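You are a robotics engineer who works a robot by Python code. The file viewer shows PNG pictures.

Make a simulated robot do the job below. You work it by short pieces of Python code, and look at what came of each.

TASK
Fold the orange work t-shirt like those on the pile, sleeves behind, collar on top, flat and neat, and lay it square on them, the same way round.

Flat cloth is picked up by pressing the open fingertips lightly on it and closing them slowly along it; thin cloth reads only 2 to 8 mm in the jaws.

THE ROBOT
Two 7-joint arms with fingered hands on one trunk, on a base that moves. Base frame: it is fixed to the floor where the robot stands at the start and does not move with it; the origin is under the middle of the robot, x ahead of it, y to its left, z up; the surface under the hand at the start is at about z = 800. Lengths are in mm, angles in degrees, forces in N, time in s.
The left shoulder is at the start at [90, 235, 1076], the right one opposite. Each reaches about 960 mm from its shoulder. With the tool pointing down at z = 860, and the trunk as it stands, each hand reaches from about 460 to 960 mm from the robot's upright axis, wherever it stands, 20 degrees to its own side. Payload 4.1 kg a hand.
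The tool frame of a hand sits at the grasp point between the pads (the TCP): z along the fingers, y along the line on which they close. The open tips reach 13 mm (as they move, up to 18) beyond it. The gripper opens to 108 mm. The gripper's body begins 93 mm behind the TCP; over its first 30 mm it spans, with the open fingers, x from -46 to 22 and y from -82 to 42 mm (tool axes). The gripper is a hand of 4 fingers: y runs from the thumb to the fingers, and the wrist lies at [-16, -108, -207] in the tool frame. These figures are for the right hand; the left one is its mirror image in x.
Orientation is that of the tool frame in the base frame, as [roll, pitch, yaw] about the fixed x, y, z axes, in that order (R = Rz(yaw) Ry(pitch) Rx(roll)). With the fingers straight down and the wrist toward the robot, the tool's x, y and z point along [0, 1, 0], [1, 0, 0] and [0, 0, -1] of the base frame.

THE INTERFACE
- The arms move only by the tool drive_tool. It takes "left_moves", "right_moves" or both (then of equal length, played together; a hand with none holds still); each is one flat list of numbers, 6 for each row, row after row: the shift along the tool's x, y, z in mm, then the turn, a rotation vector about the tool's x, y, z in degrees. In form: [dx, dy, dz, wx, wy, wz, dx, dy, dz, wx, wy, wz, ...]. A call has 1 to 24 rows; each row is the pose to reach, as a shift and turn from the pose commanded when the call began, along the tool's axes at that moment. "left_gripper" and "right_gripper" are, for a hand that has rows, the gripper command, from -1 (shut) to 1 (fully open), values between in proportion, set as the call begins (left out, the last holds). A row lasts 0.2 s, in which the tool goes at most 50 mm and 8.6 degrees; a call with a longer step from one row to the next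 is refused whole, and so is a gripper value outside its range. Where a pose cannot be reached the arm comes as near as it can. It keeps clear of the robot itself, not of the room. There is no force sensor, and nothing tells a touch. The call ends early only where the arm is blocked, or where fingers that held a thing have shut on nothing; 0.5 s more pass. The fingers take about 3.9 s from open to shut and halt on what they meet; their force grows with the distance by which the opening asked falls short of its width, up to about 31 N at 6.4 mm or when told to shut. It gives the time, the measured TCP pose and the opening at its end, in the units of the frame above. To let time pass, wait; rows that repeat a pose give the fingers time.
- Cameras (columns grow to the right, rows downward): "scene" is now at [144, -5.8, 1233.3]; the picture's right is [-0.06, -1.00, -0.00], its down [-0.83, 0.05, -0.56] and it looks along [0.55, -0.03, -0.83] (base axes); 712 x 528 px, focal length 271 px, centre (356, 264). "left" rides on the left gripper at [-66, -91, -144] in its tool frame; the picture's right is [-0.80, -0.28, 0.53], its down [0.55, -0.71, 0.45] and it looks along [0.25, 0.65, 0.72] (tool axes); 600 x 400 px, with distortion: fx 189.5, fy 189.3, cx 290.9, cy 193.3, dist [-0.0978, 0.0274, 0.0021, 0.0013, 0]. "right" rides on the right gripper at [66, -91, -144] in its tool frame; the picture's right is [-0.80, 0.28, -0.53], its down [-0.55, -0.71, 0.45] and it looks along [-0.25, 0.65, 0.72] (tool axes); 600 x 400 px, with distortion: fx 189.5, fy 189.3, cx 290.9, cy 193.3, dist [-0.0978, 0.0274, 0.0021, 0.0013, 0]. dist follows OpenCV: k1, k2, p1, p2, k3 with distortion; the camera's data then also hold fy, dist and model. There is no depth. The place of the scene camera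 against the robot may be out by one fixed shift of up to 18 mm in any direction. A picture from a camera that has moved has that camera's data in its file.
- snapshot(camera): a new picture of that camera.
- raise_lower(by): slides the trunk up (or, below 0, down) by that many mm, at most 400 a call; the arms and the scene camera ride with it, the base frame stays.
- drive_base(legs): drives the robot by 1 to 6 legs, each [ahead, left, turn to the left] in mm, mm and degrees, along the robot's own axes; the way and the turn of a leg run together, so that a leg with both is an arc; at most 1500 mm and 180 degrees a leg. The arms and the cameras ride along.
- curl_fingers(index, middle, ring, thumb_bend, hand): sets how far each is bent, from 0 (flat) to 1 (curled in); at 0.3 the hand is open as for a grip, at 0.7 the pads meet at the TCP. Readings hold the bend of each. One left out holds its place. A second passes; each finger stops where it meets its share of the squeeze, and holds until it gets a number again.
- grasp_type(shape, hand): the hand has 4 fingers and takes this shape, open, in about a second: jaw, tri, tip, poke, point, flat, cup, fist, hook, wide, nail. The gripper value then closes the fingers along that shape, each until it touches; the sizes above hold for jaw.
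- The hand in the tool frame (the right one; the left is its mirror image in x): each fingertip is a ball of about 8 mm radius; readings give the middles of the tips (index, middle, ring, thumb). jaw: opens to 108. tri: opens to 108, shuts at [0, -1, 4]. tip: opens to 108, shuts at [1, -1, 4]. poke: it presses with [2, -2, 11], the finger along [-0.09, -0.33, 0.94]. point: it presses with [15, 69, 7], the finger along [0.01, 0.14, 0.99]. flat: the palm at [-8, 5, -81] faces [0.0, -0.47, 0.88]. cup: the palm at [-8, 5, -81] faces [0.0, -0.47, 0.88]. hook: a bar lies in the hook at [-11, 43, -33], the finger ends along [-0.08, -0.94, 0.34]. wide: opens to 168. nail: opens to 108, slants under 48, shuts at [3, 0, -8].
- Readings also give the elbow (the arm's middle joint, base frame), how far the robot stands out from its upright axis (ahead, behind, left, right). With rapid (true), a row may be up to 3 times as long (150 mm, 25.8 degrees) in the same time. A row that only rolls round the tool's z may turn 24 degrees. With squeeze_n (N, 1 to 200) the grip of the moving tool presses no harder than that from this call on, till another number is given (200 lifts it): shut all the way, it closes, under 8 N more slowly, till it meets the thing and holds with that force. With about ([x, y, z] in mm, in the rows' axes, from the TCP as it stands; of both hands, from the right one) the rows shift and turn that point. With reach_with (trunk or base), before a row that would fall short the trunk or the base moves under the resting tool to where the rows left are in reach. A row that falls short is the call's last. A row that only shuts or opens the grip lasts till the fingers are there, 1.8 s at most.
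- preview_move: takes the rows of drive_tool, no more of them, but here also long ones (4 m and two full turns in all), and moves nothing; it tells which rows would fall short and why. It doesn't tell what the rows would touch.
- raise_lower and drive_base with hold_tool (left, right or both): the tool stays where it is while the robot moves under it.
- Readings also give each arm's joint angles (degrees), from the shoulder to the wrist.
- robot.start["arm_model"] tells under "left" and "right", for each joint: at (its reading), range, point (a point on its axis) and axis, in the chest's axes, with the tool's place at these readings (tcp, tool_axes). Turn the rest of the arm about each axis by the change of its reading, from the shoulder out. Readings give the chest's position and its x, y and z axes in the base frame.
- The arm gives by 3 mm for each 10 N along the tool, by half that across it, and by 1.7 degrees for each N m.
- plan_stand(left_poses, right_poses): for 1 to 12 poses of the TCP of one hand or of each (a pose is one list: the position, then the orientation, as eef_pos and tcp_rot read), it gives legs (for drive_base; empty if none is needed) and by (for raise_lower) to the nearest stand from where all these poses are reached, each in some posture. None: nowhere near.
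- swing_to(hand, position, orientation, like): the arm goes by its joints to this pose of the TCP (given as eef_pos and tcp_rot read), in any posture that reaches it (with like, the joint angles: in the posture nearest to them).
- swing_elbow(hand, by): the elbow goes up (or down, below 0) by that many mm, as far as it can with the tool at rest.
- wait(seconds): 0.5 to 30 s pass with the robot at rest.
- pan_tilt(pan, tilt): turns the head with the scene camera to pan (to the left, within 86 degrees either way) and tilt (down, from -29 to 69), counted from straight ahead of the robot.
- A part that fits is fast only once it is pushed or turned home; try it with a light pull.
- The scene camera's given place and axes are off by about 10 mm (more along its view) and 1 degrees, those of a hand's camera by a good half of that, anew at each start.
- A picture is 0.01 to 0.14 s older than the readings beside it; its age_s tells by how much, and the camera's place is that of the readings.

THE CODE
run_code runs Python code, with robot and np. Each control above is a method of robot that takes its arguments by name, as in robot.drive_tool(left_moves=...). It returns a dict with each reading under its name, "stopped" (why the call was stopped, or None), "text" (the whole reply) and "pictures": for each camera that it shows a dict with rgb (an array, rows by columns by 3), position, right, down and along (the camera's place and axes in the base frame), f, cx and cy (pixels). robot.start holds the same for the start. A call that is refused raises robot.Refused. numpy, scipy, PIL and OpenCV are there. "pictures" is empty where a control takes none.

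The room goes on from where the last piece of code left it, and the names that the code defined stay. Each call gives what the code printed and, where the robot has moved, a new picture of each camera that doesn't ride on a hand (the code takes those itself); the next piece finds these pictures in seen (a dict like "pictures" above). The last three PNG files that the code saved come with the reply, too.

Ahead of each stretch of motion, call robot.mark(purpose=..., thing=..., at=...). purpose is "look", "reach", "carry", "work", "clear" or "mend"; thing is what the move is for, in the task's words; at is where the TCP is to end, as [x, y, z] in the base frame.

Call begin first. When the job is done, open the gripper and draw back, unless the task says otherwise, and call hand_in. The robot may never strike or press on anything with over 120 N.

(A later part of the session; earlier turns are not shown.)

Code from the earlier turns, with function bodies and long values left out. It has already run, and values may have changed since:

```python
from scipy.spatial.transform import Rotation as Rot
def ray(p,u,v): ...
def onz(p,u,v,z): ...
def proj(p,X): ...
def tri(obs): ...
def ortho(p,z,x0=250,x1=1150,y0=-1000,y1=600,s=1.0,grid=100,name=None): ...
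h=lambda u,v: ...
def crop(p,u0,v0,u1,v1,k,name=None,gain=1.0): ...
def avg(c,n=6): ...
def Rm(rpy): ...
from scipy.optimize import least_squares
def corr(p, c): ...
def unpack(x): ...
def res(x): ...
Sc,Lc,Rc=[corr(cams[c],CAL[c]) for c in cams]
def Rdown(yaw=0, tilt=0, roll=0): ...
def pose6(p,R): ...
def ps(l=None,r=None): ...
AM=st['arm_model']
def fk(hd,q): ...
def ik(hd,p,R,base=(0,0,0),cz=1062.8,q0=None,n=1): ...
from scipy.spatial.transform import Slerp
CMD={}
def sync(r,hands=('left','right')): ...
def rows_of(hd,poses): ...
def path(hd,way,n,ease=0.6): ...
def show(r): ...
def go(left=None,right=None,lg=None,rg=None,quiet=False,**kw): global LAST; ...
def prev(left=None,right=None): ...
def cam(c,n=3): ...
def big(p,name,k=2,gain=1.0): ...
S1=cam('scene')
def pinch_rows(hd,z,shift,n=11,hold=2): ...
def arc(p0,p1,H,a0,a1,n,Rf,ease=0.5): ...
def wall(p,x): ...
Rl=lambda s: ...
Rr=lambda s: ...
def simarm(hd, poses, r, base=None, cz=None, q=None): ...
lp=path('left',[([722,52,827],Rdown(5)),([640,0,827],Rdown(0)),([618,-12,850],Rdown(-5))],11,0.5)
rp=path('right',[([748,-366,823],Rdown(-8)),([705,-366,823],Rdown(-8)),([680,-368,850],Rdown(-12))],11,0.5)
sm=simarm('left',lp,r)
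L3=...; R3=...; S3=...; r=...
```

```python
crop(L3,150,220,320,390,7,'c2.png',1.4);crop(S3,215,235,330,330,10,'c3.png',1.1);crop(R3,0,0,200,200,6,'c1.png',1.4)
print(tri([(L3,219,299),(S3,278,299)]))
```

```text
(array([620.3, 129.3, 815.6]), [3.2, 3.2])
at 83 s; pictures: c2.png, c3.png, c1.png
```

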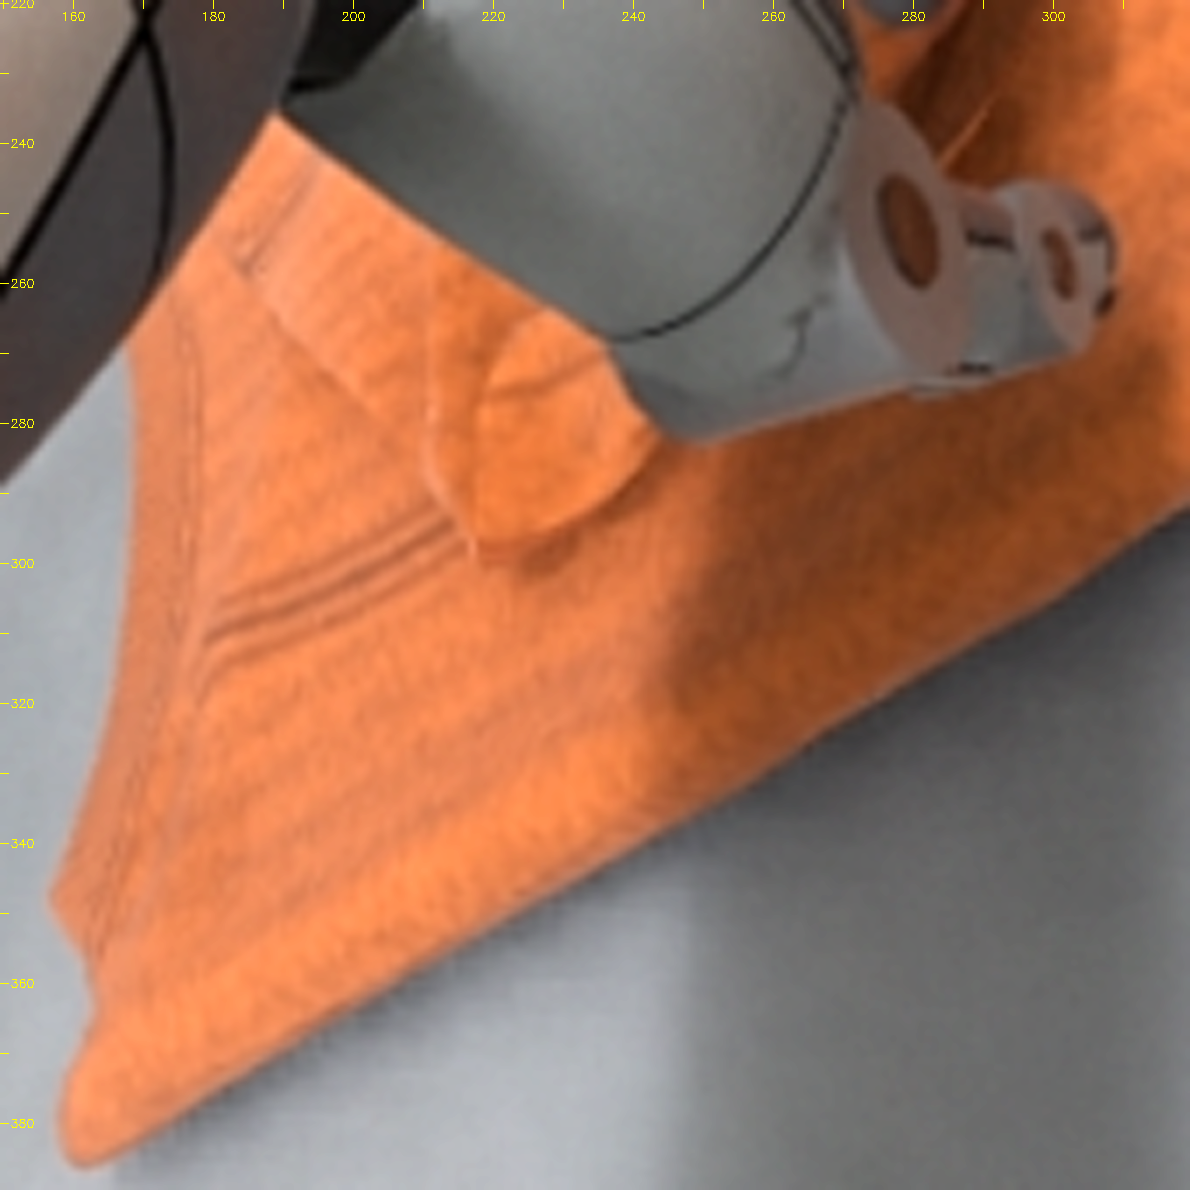

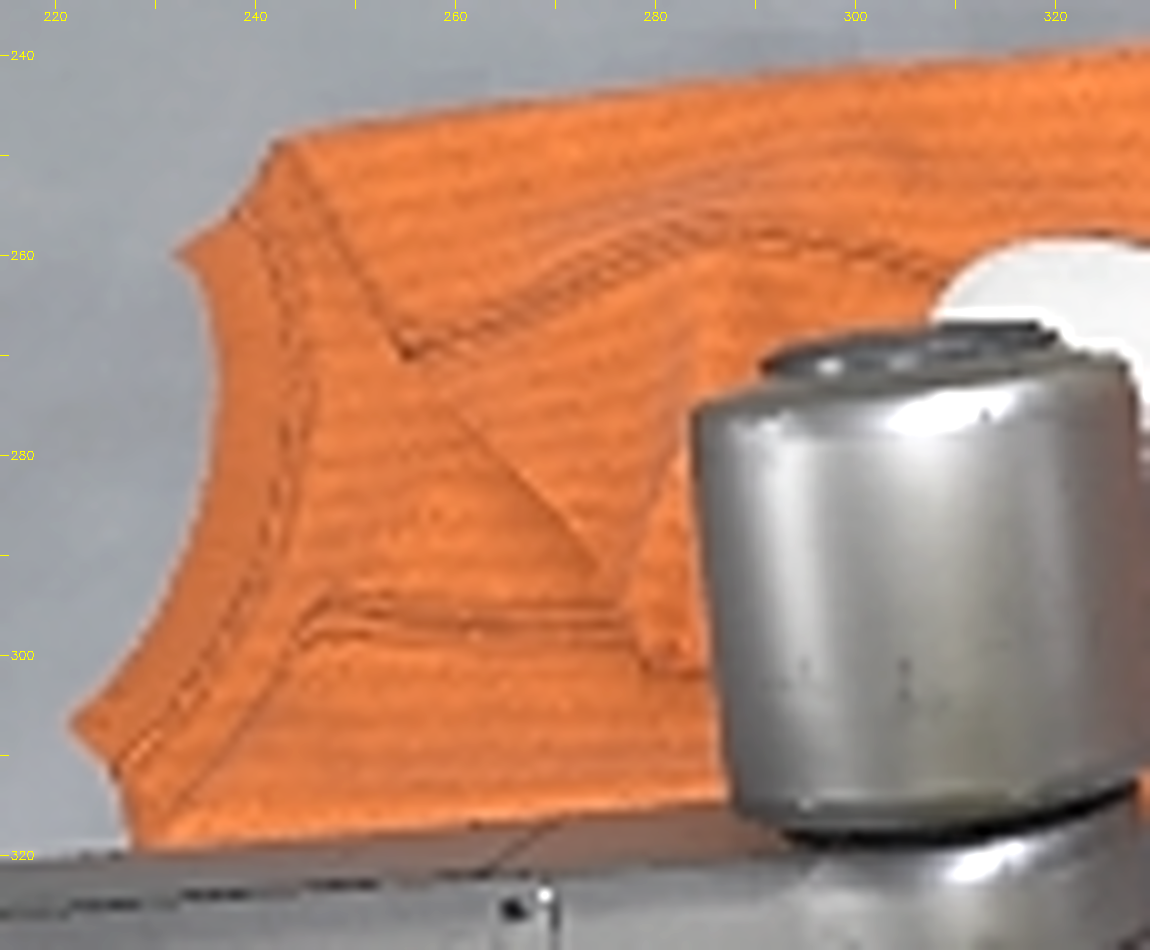

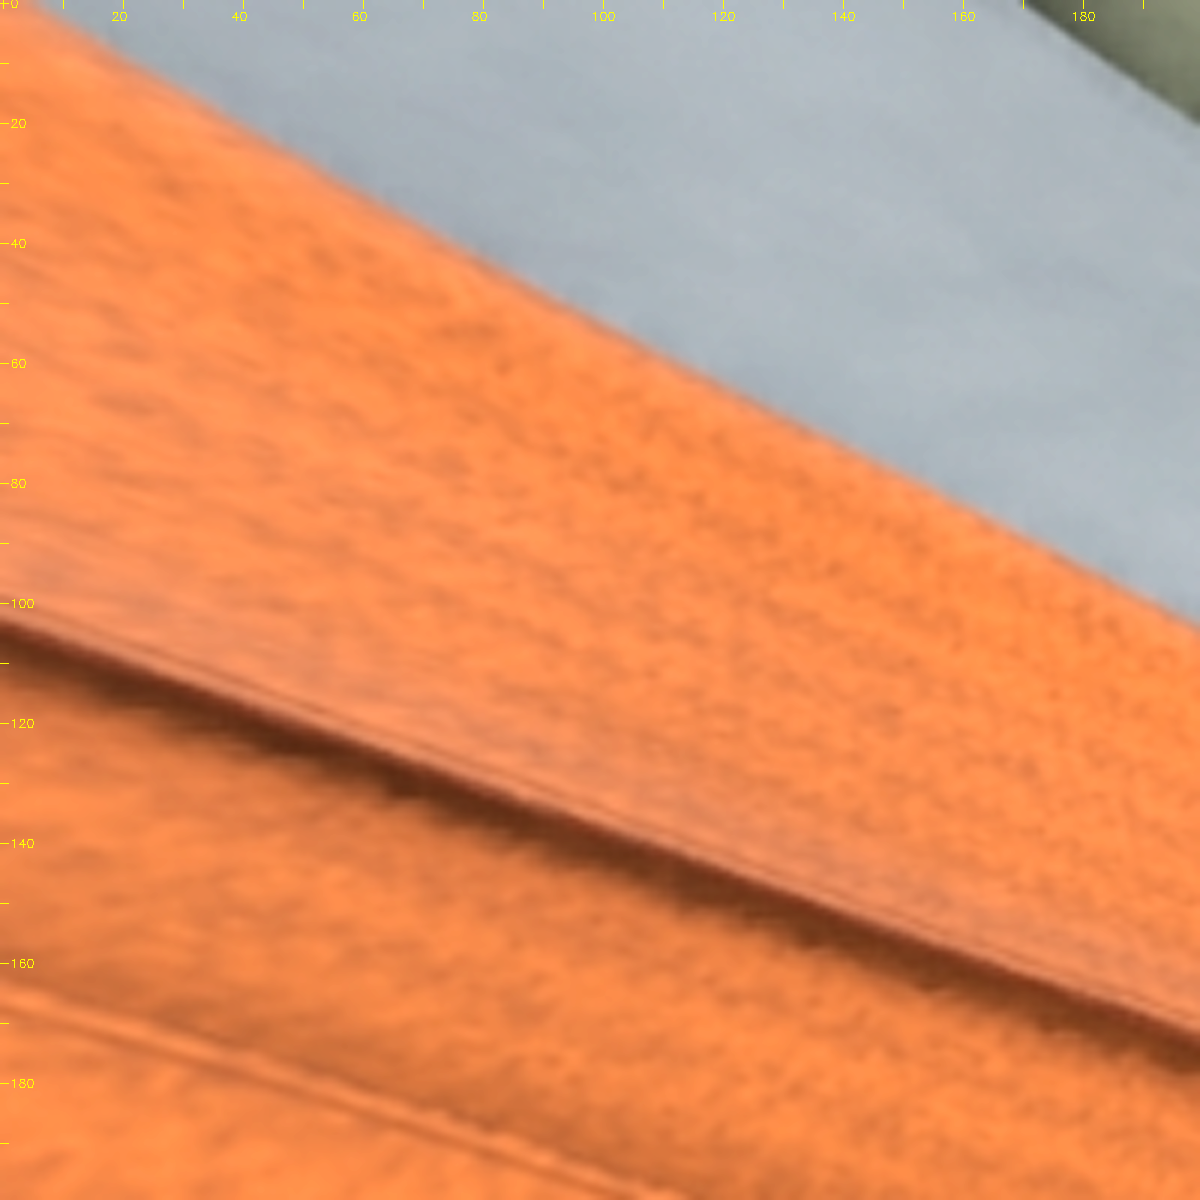

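```python
robot.mark(purpose='mend',thing='orange t-shirt, brush the far sleeve tip flat',at=[572,112,858])
lp=path('left',[([665,60,870],Rdown(-6,-8)),([690,88,852],Rdown(-8,-14)),([684,91,834],Rdown(-8,-14))],8,0.6)
CM=CMD['left'];CMD['left']=lp[-1]
lp2=path('left',[([665,94,833],Rdown(-8,-14)),([588,108,834],Rdown(-8,-14)),([572,112,858],Rdown(-8,-10))],10,0.5);CMD['left']=CM
sm=simarm('left',lp+lp2,r);print([(o[0][3].round(),o[0][5].round(),o[2][2].round()) for o in sm][-3:])
if min(o[2][2] for o in sm)>950:
    r=go(lp+lp2)
    S3=cam('scene');L3=cam('left');big(L3,'l.png',2,1.2);ortho(S3,812,450,1000,-500,350,1.8,50,name='o_s.png');
```

```text
[(np.float64(131.0), np.float64(-83.0), np.float64(1061.0)), (np.float64(134.0), np.float64(-84.0), np.float64(1062.0)), (np.float64(135.0), np.float64(-85.0), np.float64(1064.0))]
t 87.0 stopped None base [141.7, -48.1, -0.0] chest [143.0, -50.6, 1285.3]
left [571.3 111.4 859. ] err [-0.7 -0.6  1. ] [-0.1 -0.2  0.3] open 32.3 bend [0.58, 0.58, 0.58, 0.58] q [27.2, 51.3, -68.6, 136.2, 15.6, -85.2, 76.3] elbow [383.0, 456.0, 1066.0]
    tips tool [[-8.7, 23.3, 3.7], [8.5, 23.9, 4.3], [28.0, 24.2, -0.6], [2.3, -25.0, 3.4]] base [[592.3, 99.8, 851.4], [595.1, 116.8, 850.7], [598.8, 135.9, 855.4], [546.6, 117.1, 859.9]]
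right [ 679.8 -367.7  850.5] err [-0.2  0.3  0.5] [ 0.   0.1 -0.2] open 34.2 bend [0.58, 0.58, 0.58, 0.57] q [24.0, 62.7, -39.6, 113.0, -150.3, 68.3, -115.6] elbow [355.0, -610.0, 1127.0]
    tips tool [[8.1, 24.3, 3.9], [-9.6, 23.8, 4.4], [-28.3, 25.0, 1.9], [-2.0, -25.1, 3.0]] base [[705.3, -364.9, 846.6], [701.0, -382.1, 846.1], [698.3, -400.6, 848.6], [654.8, -364.3, 847.5]]
at 87 s; pictures: scene, l.png, o_s.png
```

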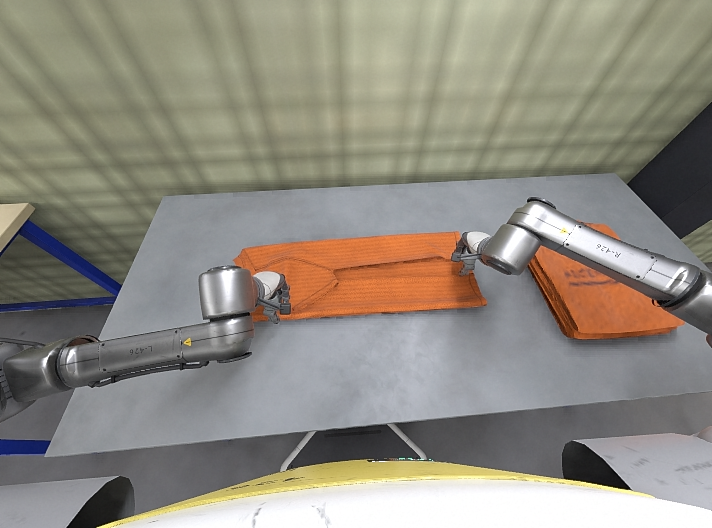

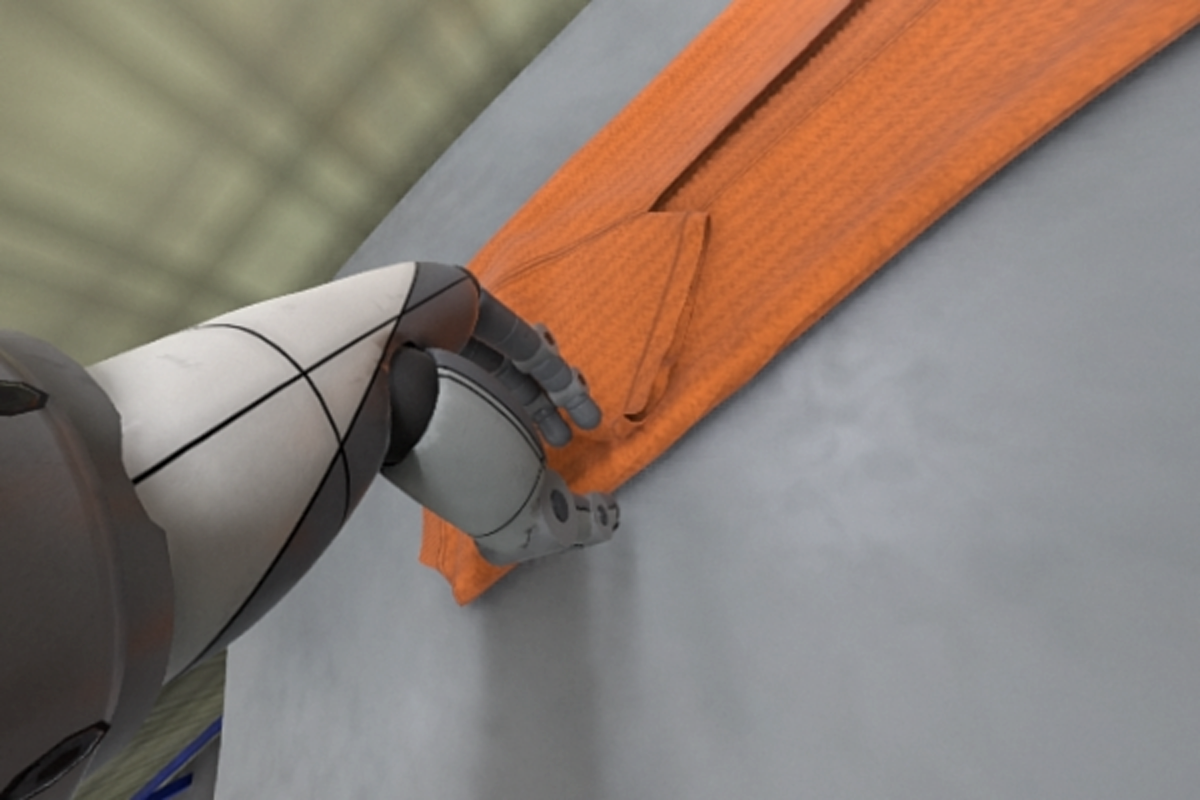

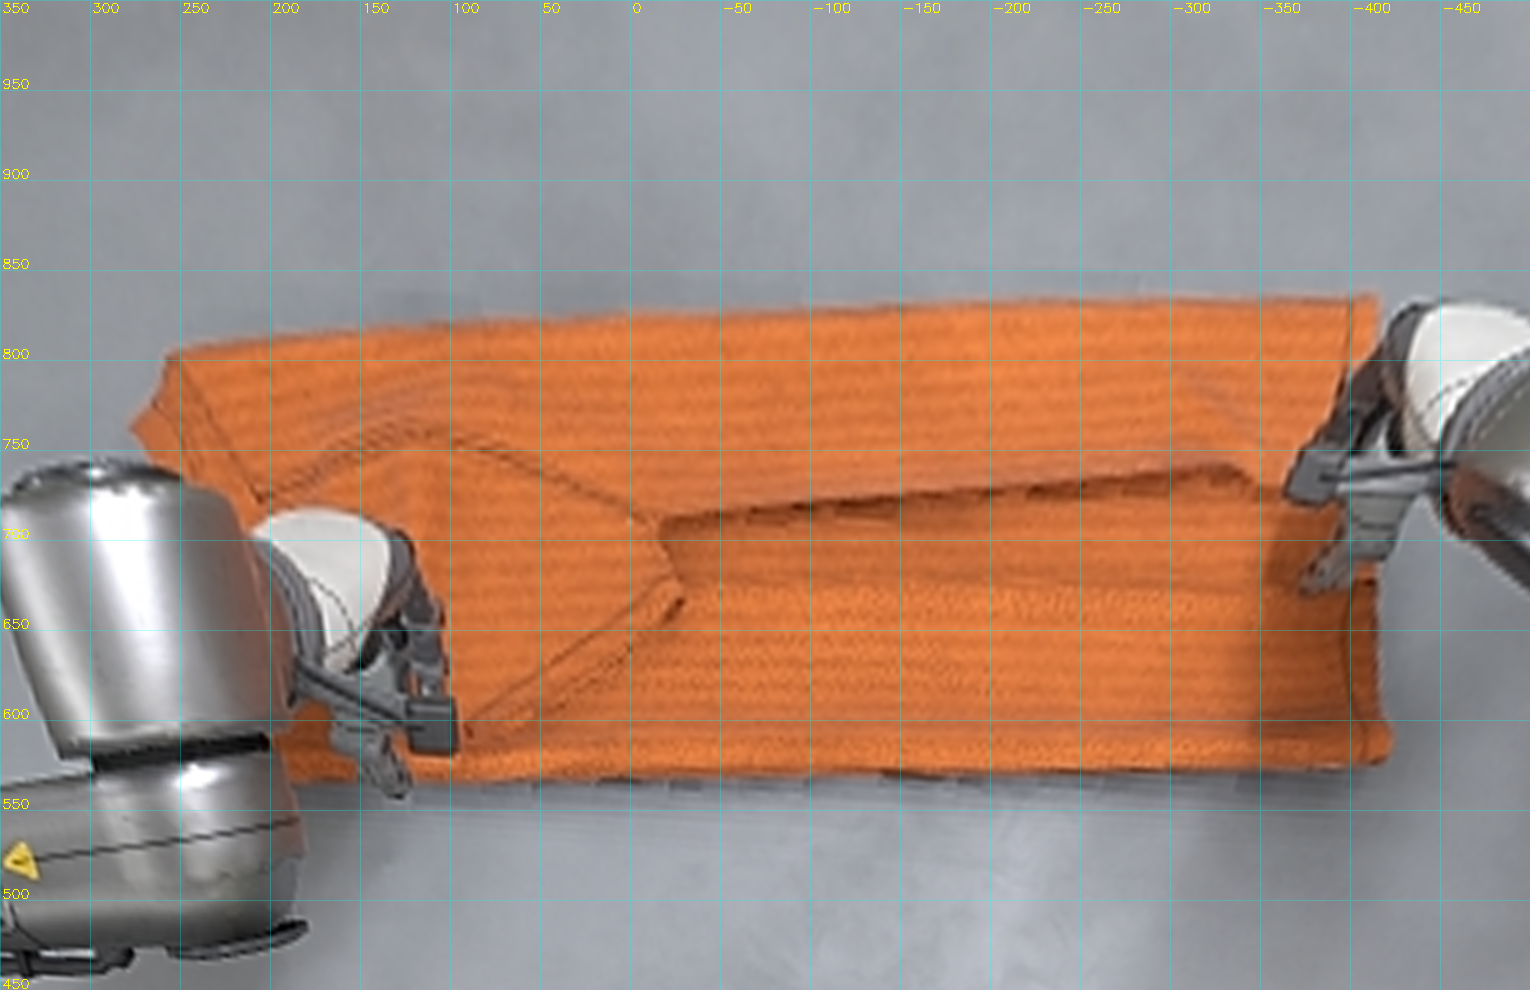

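```python
print('legs',tri([(Sc,230,392),(S1,245,399)]),tri([(Sc,590,359),(S1,561,370)]))
print('base outline',[onz(Sc,*uv,z) for z in (250,) for uv in [(318,407),(385,403),(265,470),(442,457)]],tri([(Sc,318,407),(S1,322,414)]),tri([(Sc,385,403),(S1,380,411)]))
def lin(a,b,n):
    sl=Slerp([0,1],Rot.from_matrix([a[1],b[1]]))
    return [(np.array(a[0],float)*(1-t)+np.array(b[0],float)*t,sl(t).as_matrix()) for t in np.arange(1,n+1)/n]
def ride(pose,b0,b1,dz=0):
    R0=Rot.from_euler('z',b0[2],degrees=True).as_matrix();R1=Rot.from_euler('z',b1[2],degrees=True).as_matrix()
    return (R1@R0.T@(np.array(pose[0],float)-[b0[0],b0[1],0])+[b1[0],b1[1],dz],R1@R0.T@pose[1])
def trial(B0,B1,cz,yl=-96,yr=-84,v=True):
    bnow=r['robot x, y, heading']
    for hd,x,yaw in [('left',804,yl),('right',601,yr)]:
        p=ride((CMD[hd][0]+[0,0,60],CMD[hd][1]),bnow,B0);q=r[hd+'_joint angles']
        seq=[('H0',B0,([x,-382,816],Rdown(yaw))),('up',B0,([x-2,-275,1000],Rdown(yaw,5)))]
        print(hd,'rides to',p[0])
        for nm,b,tg in seq:
            o=simarm(hd,lin(p,tg,8),r,b,cz,q);q=o[-1][0];p=tg;print('  ',nm,q,round(max(a[1] for a in o),1),'elb',o[-1][2],'min',round(min(a[2][2] for a in o)))
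        p=ride(p,B0,B1)
        for nm,tg in [('H1',([x-12,205,835],Rdown(yaw,10))),('T0',([x-15,222,820],Rdown(yaw))),('T1',([x-10,0,1040],Rdown(yaw)))]:
            o=simarm(hd,lin(p,tg,8),r,B1,cz,q);q=o[-1][0];p=tg;print('  ',nm,q,round(max(a[1] for a in o),1),'elb',o[-1][2],'min',round(min(a[2][2] for a in o)))
for B0,B1,cz in [((120,-200,-20),(115,190,-20),1285),((110,-170,-30),(105,220,-30),1330),((120,-230,-10),(115,160,-10),1285)]:
    print(B0,B1,cz);trial(B0,B1,cz)
```

```text
legs (array([383.6, 539. , -77.2]), [0.0, 0.0]) (array([  406. , -1035. ,    45.3]), [0.5, 0.5])
base outline [array([262.8, 108.9, 250. ]), array([ 262., -110.,  250.]), array([107.9, 259.4, 250. ]), array([ 108.9, -262.7,  250. ])] (array([278.3, 128.3, 106.2]), [3.1, 3.1]) (array([ 250.7, -100.1,  344.9]), [0.1, 0.1])
(120, -200, -20) (115, 190, -20) 1285
left rides to [ 579.1 -196.7  918. ]
   H0 [ 57.1  29.2 -65.5  67.8  88.9 -47.8 -39.7] 0.0 elb [ 626.8  -18.8 1124.3] min 1098
   up [ 58.4  54.7 -55.8  96.7  98.6 -55.  -32.1] 0.0 elb [ 632.8  128.7 1213.8] min 1134
   H1 [ 40.6  53.6 -52.1  86.  106.  -48.6 -59.4] 0.0 elb [ 577.4  558.8 1130.2] min 1130
   T0 [ 43.6  54.5 -58.9  88.7  95.8 -49.  -49.1] 0.0 elb [ 585.8  555.2 1142.9] min 1132
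   T1 [ 69.8  40.7 -59.4  87.4  91.9 -61.  -21.3] 0.0 elb [ 656.9  407.6 1233. ] min 1152
right rides to [ 516.4 -684.7  910. ]
   H0 [  57.4   13.4  -72.7   82.5 -146.   114.   -42.9] 0.0 elb [ 425.7 -568.1 1091.9] min 1056
   up [  93.6    4.1  -87.4   80.2 -104.   114.   -24. ] 0.0 elb [ 509.6 -462.  1297.7] min 1122
   H1 [  81.2  -21.9  -99.2   45.4 -113.9  106.6  -29.6] 0.0 elb [ 459.6   71.2 1180.6] min 1181
   T0 [  79.3  -18.   -96.2   50.5 -113.2  100.   -27.9] 0.0 elb [ 466.7   45.1 1175.2] min 1175
   T1 [  93.8   24.9  -86.7   96.1 -102.2  109.2  -28.3] 0.0 elb [ 476.5 -200.1 1341.5] min 1195
(110, -170, -30) (105, 220, -30) 1330
left rides to [ 562.7 -246.5  918. ]
   H0 [ 52.6  36.2 -67.7  66.7  92.2 -40.4 -40.3] 0.0 elb [ 643.9  -23.4 1162. ] min 1128
   up [ 52.7  64.6 -59.8  99.1  99.6 -44.9 -32. ] 0.0 elb [ 653.1  133.9 1267.8] min 1174
   H1 [ 33.6  59.8 -52.8  84.6 111.9 -40.4 -64.3] 0.0 elb [ 601.9  555.3 1178. ] min 1178
   T0 [ 37.6  61.1 -61.6  87.7  99.9 -39.1 -51.1] 0.0 elb [ 612.6  549.2 1193.4] min 1180
   T1 [ 64.4  50.9 -62.9  91.   91.1 -53.  -19. ] 0.0 elb [ 675.8  416.4 1273.8] min 1204
right rides to [ 416.2 -716.2  910. ]
   H0 [  51.7    2.3  -66.4   69.6 -163.   107.4  -58.9] 0.0 elb [ 348.7 -514.8 1096.9] min 1094
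   up [  87.4   -5.   -83.7   71.1 -118.9  114.   -35.9] 0.0 elb [ 450.  -447.9 1288.8] min 1104
   H1 [  57.6  -22.   -75.1   52.6 -162.4  111.5  -47.4] 23.0 elb [ 375.9   35.7 1127.2] min 1127
   T0 [  58.8  -22.   -75.8   49.5 -153.7  104.2  -45.3] 21.9 elb [ 379.3   35.6 1132.2] min 1128
   T1 [  83.8   14.5  -77.3   86.7 -120.2  114.   -42.3] 0.0 elb [ 413.8 -185.6 1303.7] min 1145
(120, -230, -10) (115, 160, -10) 1285
left rides to [ 571.6 -147.1  918. ]
   H0 [ 61.2  16.3 -63.7  55.1  91.2 -53.1 -50.1] 0.0 elb [ 588.1  -54.6 1123.4] min 1094
   up [ 62.8  42.2 -55.3  87.8  98.7 -61.3 -38.2] 0.0 elb [ 600.5  103.4 1198. ] min 1130
   H1 [ 46.9  41.7 -52.1  76.2 104.1 -56.9 -64.3] 0.0 elb [ 545.9  526.2 1112.6] min 1113
   T0 [ 49.2  42.6 -58.5  79.2  95.4 -56.6 -55.6] 0.0 elb [ 552.4  525.9 1123.8] min 1114
   T1 [ 73.4  28.6 -58.6  78.3  92.9 -64.9 -28.6] 0.0 elb [ 621.2  384.9 1227.3] min 1134
right rides to [ 594.6 -638.5  910. ]
   H0 [  58.    20.7  -76.2   87.4 -137.3  114.   -31.3] 0.0 elb [ 481.4 -585.9 1106.2] min 1058
   up [ 92.3  10.8 -89.4  84.7 -98.7 114.  -15.7] 0.0 elb [ 553.  -465.9 1301.8] min 1133
   H1 [  80.7  -15.  -100.2   49.6 -108.3  107.5  -22.7] 0.0 elb [ 497.2   62.3 1183.3] min 1183
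   T0 [  78.9  -11.2  -97.2   54.6 -108.4  100.3  -20.8] 0.0 elb [ 505.5   37.3 1178.6] min 1179
   T1 [ 92.9  32.1 -88.9 102.2 -97.6 109.2 -19.1] 0.0 elb [ 525.5 -207.8 1348.1] min 1199
at 87 s; pictures: none, as the robot has not moved
```

```python
def trial2(B0,B1,cz,yT=-55):
    bnow=r['robot x, y, heading']
    for hd,x,yaw in [('left',804,-90),('right',601,90)]:
        p=ride((CMD[hd][0]+[0,0,60],CMD[hd][1]),bnow,B0);q=r[hd+'_joint angles']
        sg=1 if hd=='left' else -1
        if hd=='right':
            p=([x,-385,880],Rdown(yaw));q,e,el=ik(hd,*p,B0,cz,[45,55,-55,100,95,-50,-45]);print('seed',q,e,el)
        seq=[('H0',B0,([x,-382,816],Rdown(yaw))),('up',B0,([x-2,-275,1000],Rdown(yaw,5*sg)))]
        for nm,b,tg in seq:
            o=simarm(hd,lin(p,tg,8),r,b,cz,q);q=o[-1][0];p=tg;print('  ',nm,q,round(max(a[1] for a in o),1),'elb',o[-1][2],'min',round(min(a[2][2] for a in o)))
        p=ride(p,B0,B1)
        yt=-90 if hd=='left' else yT
        for nm,tg in [('H1',([x-12,205,835],Rdown(yaw,10*sg))),('mid',([x-12,215,900],Rdown((yaw+yt)/2))),('T0',([x-15,215,820],Rdown(yt))),('T1',([x-10,0,1040],Rdown(yt)))]:
            o=simarm(hd,lin(p,tg,8),r,B1,cz,q);q=o[-1][0];p=tg;print('  ',nm,q,round(max(a[1] for a in o),1),'elb',o[-1][2],'min',round(min(a[2][2] for a in o)))
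for B0,B1,cz in [((125,-270,-10),(125,130,-10),1285),((115,-230,-15),(115,180,-15),1310)]:
    print(B0,B1,cz);trial2(B0,B1,cz)
```

```text
(125, -270, -10) (125, 130, -10) 1285
   H0 [ 58.4  24.9 -67.4  68.1  87.2 -47.8 -38. ] 0.0 elb [ 594.2  -33.9 1121.5] min 1095
   up [ 61.1  49.3 -57.4  94.9  97.6 -56.  -31.9] 0.0 elb [ 590.4  108.2 1208.9] min 1131
   H1 [ 44.4  47.8 -54.4  83.6 103.8 -49.8 -58.2] 0.0 elb [ 539.3  535.8 1122.1] min 1122
   mid [ 52.   53.2 -59.3  93.3  95.6 -54.4 -41.4] 0.0 elb [ 557.   548.1 1175. ] min 1129
   T0 [ 47.7  47.8 -61.3  85.6  93.9 -50.4 -48. ] 0.0 elb [ 550.5  528.2 1133.8] min 1134
   T1 [ 71.7  35.1 -61.1  88.2  89.6 -60.7 -18.3] 0.0 elb [ 628.   399.5 1230.1] min 1144
seed [ 48.9  42.9 -66.5 115.4  77.4 -56.2 -27.4] 0.00028162968400160713 [ 407.4 -763.7 1120. ]
   H0 [ 45.2  39.3 -69.6 108.5  74.4 -52.6 -32.4] 0.0 elb [ 398.7 -747.4 1088.7] min 1089
   up [ 63.6  31.  -64.6 119.2  75.8 -68.5  -5.1] 0.0 elb [ 492.9 -682.6 1168. ] min 1096
   H1 [ 56.2  14.2 -79.   99.9  59.1 -62.2  -6.1] 0.0 elb [ 483.1 -185.4 1083.3] min 1083
   mid [ 36.6   4.  -71.8 110.2   4.2 -93.8  60.5] 0.0 elb [ 392.8 -131.7  981.1] min 981
   T0 [  22.6  -21.4  -63.    72.   -24.7 -114.   107.5] 0.0 elb [310.6  31.6 967.3] min 959
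   T1 [  15.8  -22.   -35.   115.8  -58.1 -114.    48.8] 30.4 elb [288.1  26.8 955.5] min 949
(115, -230, -15) (115, 180, -15) 1310
   H0 [ 57.5  24.2 -67.9  62.5  88.3 -44.7 -39. ] 0.0 elb [ 599.3  -37.3 1139.5] min 1110
   up [ 59.3  50.9 -59.5  94.3  95.4 -51.6 -29.8] 0.0 elb [ 605.   118.9 1228.2] min 1149
   H1 [ 43.   47.6 -56.1  82.1 102.6 -44.8 -56.4] 0.0 elb [ 557.4  550.3 1139.2] min 1139
   mid [ 50.6  53.4 -61.6  92.5  93.1 -49.5 -37.9] 0.0 elb [ 577.   562.8 1193.2] min 1146
   T0 [ 46.5  47.5 -63.3  83.7  92.3 -45.6 -45.1] 0.0 elb [ 569.2  540.5 1151.1] min 1151
   T1 [ 70.6  34.9 -63.   84.9  87.6 -57.4 -16.7] 0.0 elb [ 637.9  405.9 1247. ] min 1162
seed [ 50.4  39.2 -67.4 106.9  83.  -57.  -38.4] 8.619703869865614e-05 [ 370.8 -727.4 1139.7]
   H0 [ 46.9  35.3 -70.   99.4  81.  -53.6 -44. ] 0.0 elb [ 365.2 -707.9 1109.2] min 1109
   up [ 63.4  29.4 -66.2 114.1  78.5 -67.  -14.1] 0.0 elb [ 448.5 -664.3 1187.2] min 1117
   H1 [ 55.6  13.9 -79.8  95.8  62.6 -60.2 -15.3] 0.0 elb [ 441.7 -164.  1104. ] min 1104
   mid [ 33.2   5.6 -70.3 108.6   4.1 -87.2  53.3] 0.0 elb [ 339.7 -114.3  994.1] min 994
   T0 [  22.4  -18.   -65.    72.5  -22.9 -109.2  105.7] 0.0 elb [289.8  45.3 983.5] min 972
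   T1 [  19.   -22.   -29.5  111.5  -52.5 -114.    46.4] 11.3 elb [285.8  58.1 986.4] min 970
at 87 s; pictures: none, as the robot has not moved
```

```python
def fam(hd,p,R,b,cz,q0,zs):
    rg=np.array(AM[hd]['range']);Rb=Rot.from_euler('z',b[2],degrees=True).as_matrix()
    pc=Rb.T@(np.array(p,float)-[b[0],b[1],cz])-[3,0,0];Rc_=Rb.T@R;q=np.array(q0,float)
    for z in zs:
        def f(x):
            a,B,pts=fk(hd,x)
            return np.r_[a-pc,np.degrees(Rot.from_matrix(B@Rc_.T).as_rotvec())*3,0.2*(pts[3][2]+cz-z)]
        s=least_squares(f,np.clip(q,rg[:,0]+1.1,rg[:,1]-1.1),bounds=(rg[:,0]+1,rg[:,1]-1));q=s.x
        print('   ',z,q,round(np.linalg.norm(s.fun[:6]),1),Rb@(fk(hd,q)[2][3]+[3,0,0])+[b[0],b[1],cz])
for b,cz in [((115,200,-15),1310),((115,200,-15),1370),((110,240,-20),1340)]:
    for nm,p,R in [('T0',[597,212,820],Rdown(-48)),('T1',[597,-50,1130],Rdown(-35,15))]:
        print(b,cz,nm);fam('right',p,R,b,cz,[60,0,-85,80,50,-100,130],[1050,1120,1190,1260,1330])
```

```text
(115, 200, -15) 1310 T0
    1050 [  48.3   -2.   -89.    87.2   18.9 -110.2  130.8] 0.0 [ 411.5  -42.3 1050. ]
    1120 [  62.9   -0.6 -100.8   90.8   37.4 -103.5  146.1] 0.0 [ 466.1  -43.9 1120. ]
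    1190 [  76.    -2.5 -111.2   92.8   51.1  -93.3  157.1] 0.0 [ 499.3  -19.6 1190. ]
    1260 [  89.6   -7.5 -121.6   93.9   63.2  -79.6  165.9] 0.0 [ 511.9   29.3 1260. ]
    1330 [ 103.5  -15.9 -131.7   93.8   75.7  -62.7  171. ] 2.5 [ 496.7  100.6 1318.9]
(115, 200, -15) 1310 T1
    1050 [  51.    43.5  -60.6  143.    15.3 -114.    96.8] 33.4 [ 361.2 -319.4 1160.4]
    1120 [  61.2   47.3  -68.9  143.    25.1 -114.   108. ] 24.0 [ 384.5 -328.7 1222.3]
    1190 [  69.1   48.5  -75.8  143.    31.4 -114.   115.8] 16.0 [ 401.2 -326.1 1266.6]
    1260 [  75.6   48.6  -81.5  143.    36.  -114.   121.9] 9.4 [ 414.3 -318.6 1301.4]
    1330 [  80.9   48.1  -86.5  143.    39.5 -114.   127. ] 6.2 [ 424.9 -308.7 1329.7]
(115, 200, -15) 1370 T0
    1050 [  31.7   -7.8  -78.8   72.6   -4.1 -101.7  115.8] 0.0 [ 332.3   -3.  1050. ]
    1120 [  51.3   -3.3  -98.8   79.2   25.  -100.   138.2] 0.0 [ 420.5  -32.9 1120. ]
    1190 [  66.1   -4.8 -112.4   82.5   43.   -91.6  152.3] 0.0 [ 470.4  -16.3 1190. ]
    1260 [  80.2  -10.1 -125.1   84.3   58.2  -78.7  163.2] 0.0 [ 495.3   30.3 1260. ]
    1330 [  95.2  -20.4 -138.5   84.8   74.1  -60.6  171. ] 1.3 [ 486.3  108.9 1323. ]
(115, 200, -15) 1370 T1
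    1050 [  23.3    1.7  -36.9  127.4  -33.1 -114.    42.8] 0.4 [ 296.1  -75.3 1027.7]
    1120 [  23.6    2.3  -37.2  127.4  -32.6 -114.    43.4] 1.9 [ 296.9  -79.2 1028.4]
    1190 [  23.9    3.7  -38.1  127.7  -31.5 -114.    45. ] 4.0 [ 297.6  -88.5 1029.6]
    1260 [  65.1   45.8  -84.   140.3   21.8 -114.   118.7] 7.4 [ 399.5 -318.2 1291.9]
    1330 [  72.5   45.7  -91.   140.8   26.7 -114.   126.4] 0.1 [ 418.1 -310.  1330.7]
(110, 240, -20) 1340 T0
    1050 [  41.2   -3.3  -85.9   81.2    8.  -104.1  120.2] 0.0 [ 352.2  -16.1 1050. ]
    1120 [  57.3   -1.1 -100.6   85.8   29.1  -99.6  138.1] 0.0 [ 418.1  -32.6 1120. ]
    1190 [  71.1   -2.9 -112.4   88.3   44.2  -90.7  151. ] 0.0 [ 460.9  -14.9 1190. ]
    1260 [  84.9   -8.1 -123.9   89.8   57.2  -77.9  161.5] 0.0 [ 484.1   31.4 1260. ]
    1330 [ 101.   -18.9 -137.2   90.4   71.5  -58.4  171. ] 0.4 [ 476.5  118.3 1327.3]
(110, 240, -20) 1340 T1
    1050 [  28.9    0.5  -32.6  125.9  -27.7 -114.    38.1] 0.7 [ 301.1  -50.1 1016.3]
    1120 [  29.2    1.3  -33.1  125.9  -27.  -114.    39.1] 2.5 [ 301.6  -55.9 1017.3]
    1190 [  57.1   41.8  -68.6  136.8   17.4 -114.   100.1] 6.4 [ 339.6 -288.4 1212.9]
    1260 [  64.9   44.3  -76.3  137.5   23.2 -113.5  109. ] 0.0 [ 355.4 -294.5 1260. ]
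    1330 [  76.2   48.   -88.2  138.7   29.1 -107.2  119.9] 0.0 [ 366.2 -299.8 1330. ]
at 87 s; pictures: none, as the robot has not moved
```

```python
robot.mark(purpose='reach',thing='orange t-shirt, hem corners',at=[804,-380,860])
lp=path('left',[([620,90,890],Rdown(-20,-5)),([800,-40,900],Rdown(-70))],11,0.6)
rp=path('right',[([672,-368,900],Rdown(-8)),([640,-375,965],Rdown(10))],11,0.6)
sm=simarm('left',lp,r);sr=simarm('right',rp,r);print(sm[-1],sr[-1])
b=r['robot x, y, heading'];cz=r['chest position'][2]
q1=sr[-1][0]
tg=([601,-385,950],Rdown(90))
q2,e,el=ik('right',*tg,b,cz,[45,70,-50,115,100,-50,-55]);print(q2,e,el)
hp=np.array([[0,0,12],[0,35,10],[0,-35,10],[66,-91,-144],[-16,-108,-207],[-50,50,-60]])
for t in np.linspace(0,1,11):
    a,B,pts=fk('right',q1*(1-t)+q2*t);o=np.array([b[0]+3,b[1],cz])
    print(round(t,1),a+o,'lowest',((hp@B.T+a+o)[:,2]).min().round(),'elbow',pts[3]+o)
```

```text
(array([ 61.9,  36.1, -72.6,  91.6,  73.2, -44.9,  -4.5]), np.float64(0.00949543362969854), array([ 563. ,  328.4, 1167.2]), array([ 778.2,   67.3, 1107. ])) (array([  25.6,   81.8,  -36.3,  121.7, -125.5,   53.9, -137. ]), np.float64(0.002322462685956373), array([ 321.5, -654.2, 1242.9]), array([ 536.2, -409.8, 1171.9]))
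[ 25.8  81.  -37.5 121.  108.4 -59.1 -56.7] 0.00033005797042243916 [ 323.8 -652.9 1238. ]
0.0 [ 640. -375.  965.] lowest 953.0 elbow [ 321.5 -654.2 1242.9]
0.1 [ 611.4 -278.7 1014.2] lowest 1001.0 elbow [ 321.7 -654.1 1242.4]
0.2 [ 612.2 -217.9 1100.5] lowest 1073.0 elbow [ 322.  -653.9 1241.9]
0.3 [ 647.4 -205.6 1192.4] lowest 1125.0 elbow [ 322.2 -653.8 1241.4]
0.4 [ 707.9 -239.7 1256.4] lowest 1170.0 elbow [ 322.4 -653.7 1240.9]
0.5 [ 773.5 -304.1 1269.3] lowest 1193.0 elbow [ 322.7 -653.5 1240.4]
0.6 [ 819.8 -374.4 1226. ] lowest 1184.0 elbow [ 322.9 -653.4 1239.9]
0.7 [ 826.9 -426.3 1141.9] lowest 1118.0 elbow [ 323.1 -653.3 1239.4]
0.8 [ 786.5 -444.4 1046.8] lowest 1026.0 elbow [ 323.4 -653.2 1239. ]
0.9 [ 705.  -426.7  974.3] lowest 958.0 elbow [ 323.6 -653.  1238.5]
1.0 [ 601. -385.  950.] lowest 938.0 elbow [ 323.8 -652.9 1238. ]
at 87 s; pictures: none, as the robot has not moved
```

```python
r=go(lp,rp,lg=-0.33,rg=-0.33)
tg=([601,-385,945],Rdown(90));p6=pose6(*tg)
try:
    r=robot.swing_to(hand='right',position=p6[:3],orientation=p6[3:],like=[float(v) for v in q2]);sync(r,['right']);show(r)
except robot.Refused as e: print('refused',e)
```

```text
t 89.8 stopped None base [141.7, -48.1, -0.0] chest [144.3, -51.3, 1285.6]
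left [800.2 -40.6 900.5] err [ 0.2 -0.6  0.5] [-0.1  0.1  0.2] open 35.5 bend [0.57, 0.57, 0.57, 0.57] q [63.5, 37.5, -74.8, 92.9, 73.6, -42.9, -2.8] elbow [564.0, 332.0, 1178.0]
    tips tool [[-9.1, 24.6, 3.4], [8.7, 25.7, 3.5], [28.3, 26.8, -0.6], [2.0, -26.2, 2.9]] base [[800.2, -66.8, 897.2], [817.2, -61.7, 897.0], [836.0, -56.0, 901.1], [793.0, -15.3, 897.6]]
right [ 639.9 -375.   965.7] err [-0.1  0.   0.7] [-0.1  0.2 -0.2] open 37.2 bend [0.57, 0.57, 0.56, 0.56] q [26.6, 82.0, -36.7, 122.7, -126.0, 54.8, -135.7] elbow [322.0, -656.0, 1245.0]
    tips tool [[8.1, 25.6, 4.7], [-10.3, 25.6, 3.8], [-28.1, 27.4, 0.7], [-2.4, -25.6, 2.5]] base [[663.7, -362.7, 960.9], [666.9, -380.8, 961.8], [671.7, -398.0, 965.0], [615.1, -381.7, 963.3]]
t 94.7 stopped None base [141.7, -48.1, -0.0] chest [144.5, -51.6, 1286.0]
left [800.2 -40.7 900.3] err [ 0.2 -0.7  0.3] [-0.1  0.1  0.3] open 35.5 bend [0.57, 0.57, 0.57, 0.57] q [63.4, 37.5, -74.8, 93.0, 73.4, -42.9, -2.7] elbow [564.0, 332.0, 1178.0]
    tips tool [[-9.1, 24.6, 3.4], [8.7, 25.7, 3.5], [28.3, 26.8, -0.6], [2.0, -26.2, 2.9]] base [[800.2, -66.9, 897.0], [817.3, -61.8, 896.8], [836.0, -56.0, 900.9], [793.0, -15.4, 897.4]]
right [ 601.2 -384.8  945.4] err [0. 0. 0.] [0. 0. 0.] open 37.2 bend [0.57, 0.57, 0.56, 0.56] q [25.0, 80.6, -36.7, 121.7, 107.3, -58.9, -56.3] elbow [320.0, -655.0, 1234.0]
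    tips tool [[8.1, 25.6, 4.7], [-10.3, 25.6, 3.8], [-28.1, 27.4, 0.7], [-2.4, -25.6, 2.5]] base [[593.0, -359.2, 940.8], [611.4, -359.2, 941.7], [629.2, -357.3, 944.9], [603.7, -410.4, 942.8]]
at 95 s; pictures: scene
```

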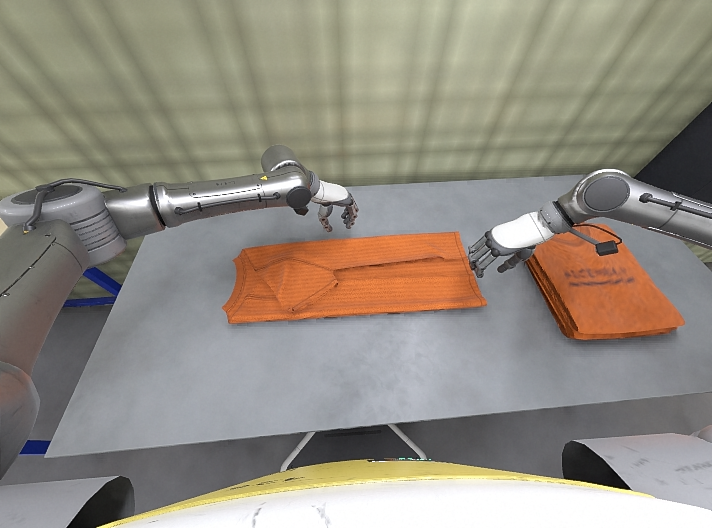

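```python
S5=cam('scene');ortho(S5,810,500,900,-500,350,1.8,50,name='o_s.png')
def leg(b0,b1):
    th=np.radians(b1[2]-b0[2]);d=np.array(b1[:2],float)-b0[:2]
    a=-(np.radians(b0[2])+th/2);v=np.array([[np.cos(a),-np.sin(a)],[np.sin(a),np.cos(a)]])@d/np.sinc(th/2/np.pi)
    return [float(v[0]),float(v[1]),float(np.degrees(th))]
robot.mark(purpose='reach',thing='orange t-shirt, hem corners',at=[804,-380,855])
r=robot.drive_base(legs=[leg(r['robot x, y, heading'],(118,-230,-14))],hold_tool='right');sync(r);show(r)
lp=path('left',[([803,-380,855],Rdown(-89))],7,0.7);rp=path('right',[([602,-381,855],Rdown(91))],7,0.7)
print(simarm('left',lp,r)[-1],simarm('right',rp,r)[-1])
if 'every row is in reach' in prev(lp,rp):
    r=go(lp,rp)
    L4=cam('left');R4=cam('right');ortho(L4,806,680,900,-480,-260,4,50,name='o_l.png');ortho(R4,806,520,740,-480,-260,4,50,name='o_r.png')
```

```text
t 98.9 stopped None base [114.2, -233.3, -13.7] chest [122.1, -232.6, 1286.0]
left [ 760.6 -378.4  900.3] err [0. 0. 0.] [0. 0. 0.] open 35.5 bend [0.57, 0.57, 0.57, 0.57] q [63.4, 37.6, -74.9, 93.1, 73.2, -42.9, -2.5] elbow [620.0, 40.0, 1178.0]
    tips tool [[-9.1, 24.6, 3.4], [8.7, 25.7, 3.5], [28.3, 26.8, -0.6], [2.0, -26.2, 2.9]] base [[754.3, -403.9, 897.0], [772.1, -403.0, 896.8], [791.8, -401.8, 900.9], [759.6, -352.1, 897.4]]
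right [ 603.  -381.6  944.8] err [0. 0. 0.] [0. 0. 0.] open 37.2 bend [0.57, 0.57, 0.56, 0.56] q [49.8, 41.0, -54.8, 116.3, 83.8, -68.8, -30.2] elbow [377.0, -734.0, 1123.0]
    tips tool [[8.1, 25.6, 4.7], [-10.3, 25.6, 3.8], [-28.1, 27.4, 0.7], [-2.4, -25.6, 2.5]] base [[594.9, -356.0, 940.1], [613.3, -356.0, 941.0], [631.1, -354.2, 944.0], [605.3, -407.2, 942.3]]
(array([ 63.1,  29.4, -72.2,  72.2,  89.5, -44.5, -29.9]), np.float64(0.003379987406195286), array([ 613.6,  -11.7, 1158.5]), array([ 817.3, -271.5, 1062. ])) (array([ 44.5,  36.8, -59.6, 107. ,  79.5, -63.9, -39.6]), np.float64(0.0004073768562531736), array([ 362.4, -715.8, 1082.6]), array([ 620.1, -489. , 1061.9]))
every row is in reach
left fingertips at the last pose, as now bent (base frame): [[794.0, -405.0, 851.0], [812.0, -406.0, 851.0], [831.0, -405.0, 855.0], [804.0, -354.0, 852.0]]
right fingertips at the last pose, as now bent (base frame): [[593.0, -355.0, 851.0], [611.0, -356.0, 851.0], [629.0, -354.0, 854.0], [604.0, -407.0, 852.0]]
t 101.6 stopped None base [114.2, -233.1, -13.6] chest [122.4, -231.7, 1286.0]
left [ 802.6 -379.7  855.2] err [-0.4  0.3  0.2] [0. 0. 0.] open 35.5 bend [0.57, 0.57, 0.57, 0.57] q [63.3, 30.7, -73.0, 75.4, 87.7, -43.5, -26.8] elbow [618.0, -2.0, 1161.0]
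    tips tool [[-9.1, 24.6, 3.4], [8.7, 25.7, 3.5], [28.3, 26.8, -0.6], [2.0, -26.2, 2.9]] base [[793.9, -404.5, 851.8], [811.7, -405.2, 851.7], [831.4, -406.0, 855.8], [804.1, -353.5, 852.3]]
right [ 602.  -381.6  854.9] err [ 0.  -0.6 -0.1] [-0.1 -0.  -0.1] open 37.2 bend [0.57, 0.57, 0.56, 0.56] q [44.1, 37.6, -59.5, 108.9, 78.6, -64.0, -38.6] elbow [360.0, -718.0, 1082.0]
    tips tool [[8.1, 25.6, 4.7], [-10.3, 25.6, 3.8], [-28.1, 27.4, 0.7], [-2.4, -25.6, 2.5]] base [[593.5, -356.1, 850.2], [611.9, -355.8, 851.1], [629.7, -353.8, 854.2], [604.8, -407.2, 852.4]]
at 102 s; pictures: scene, o_s.png, o_l.png, o_r.png
```

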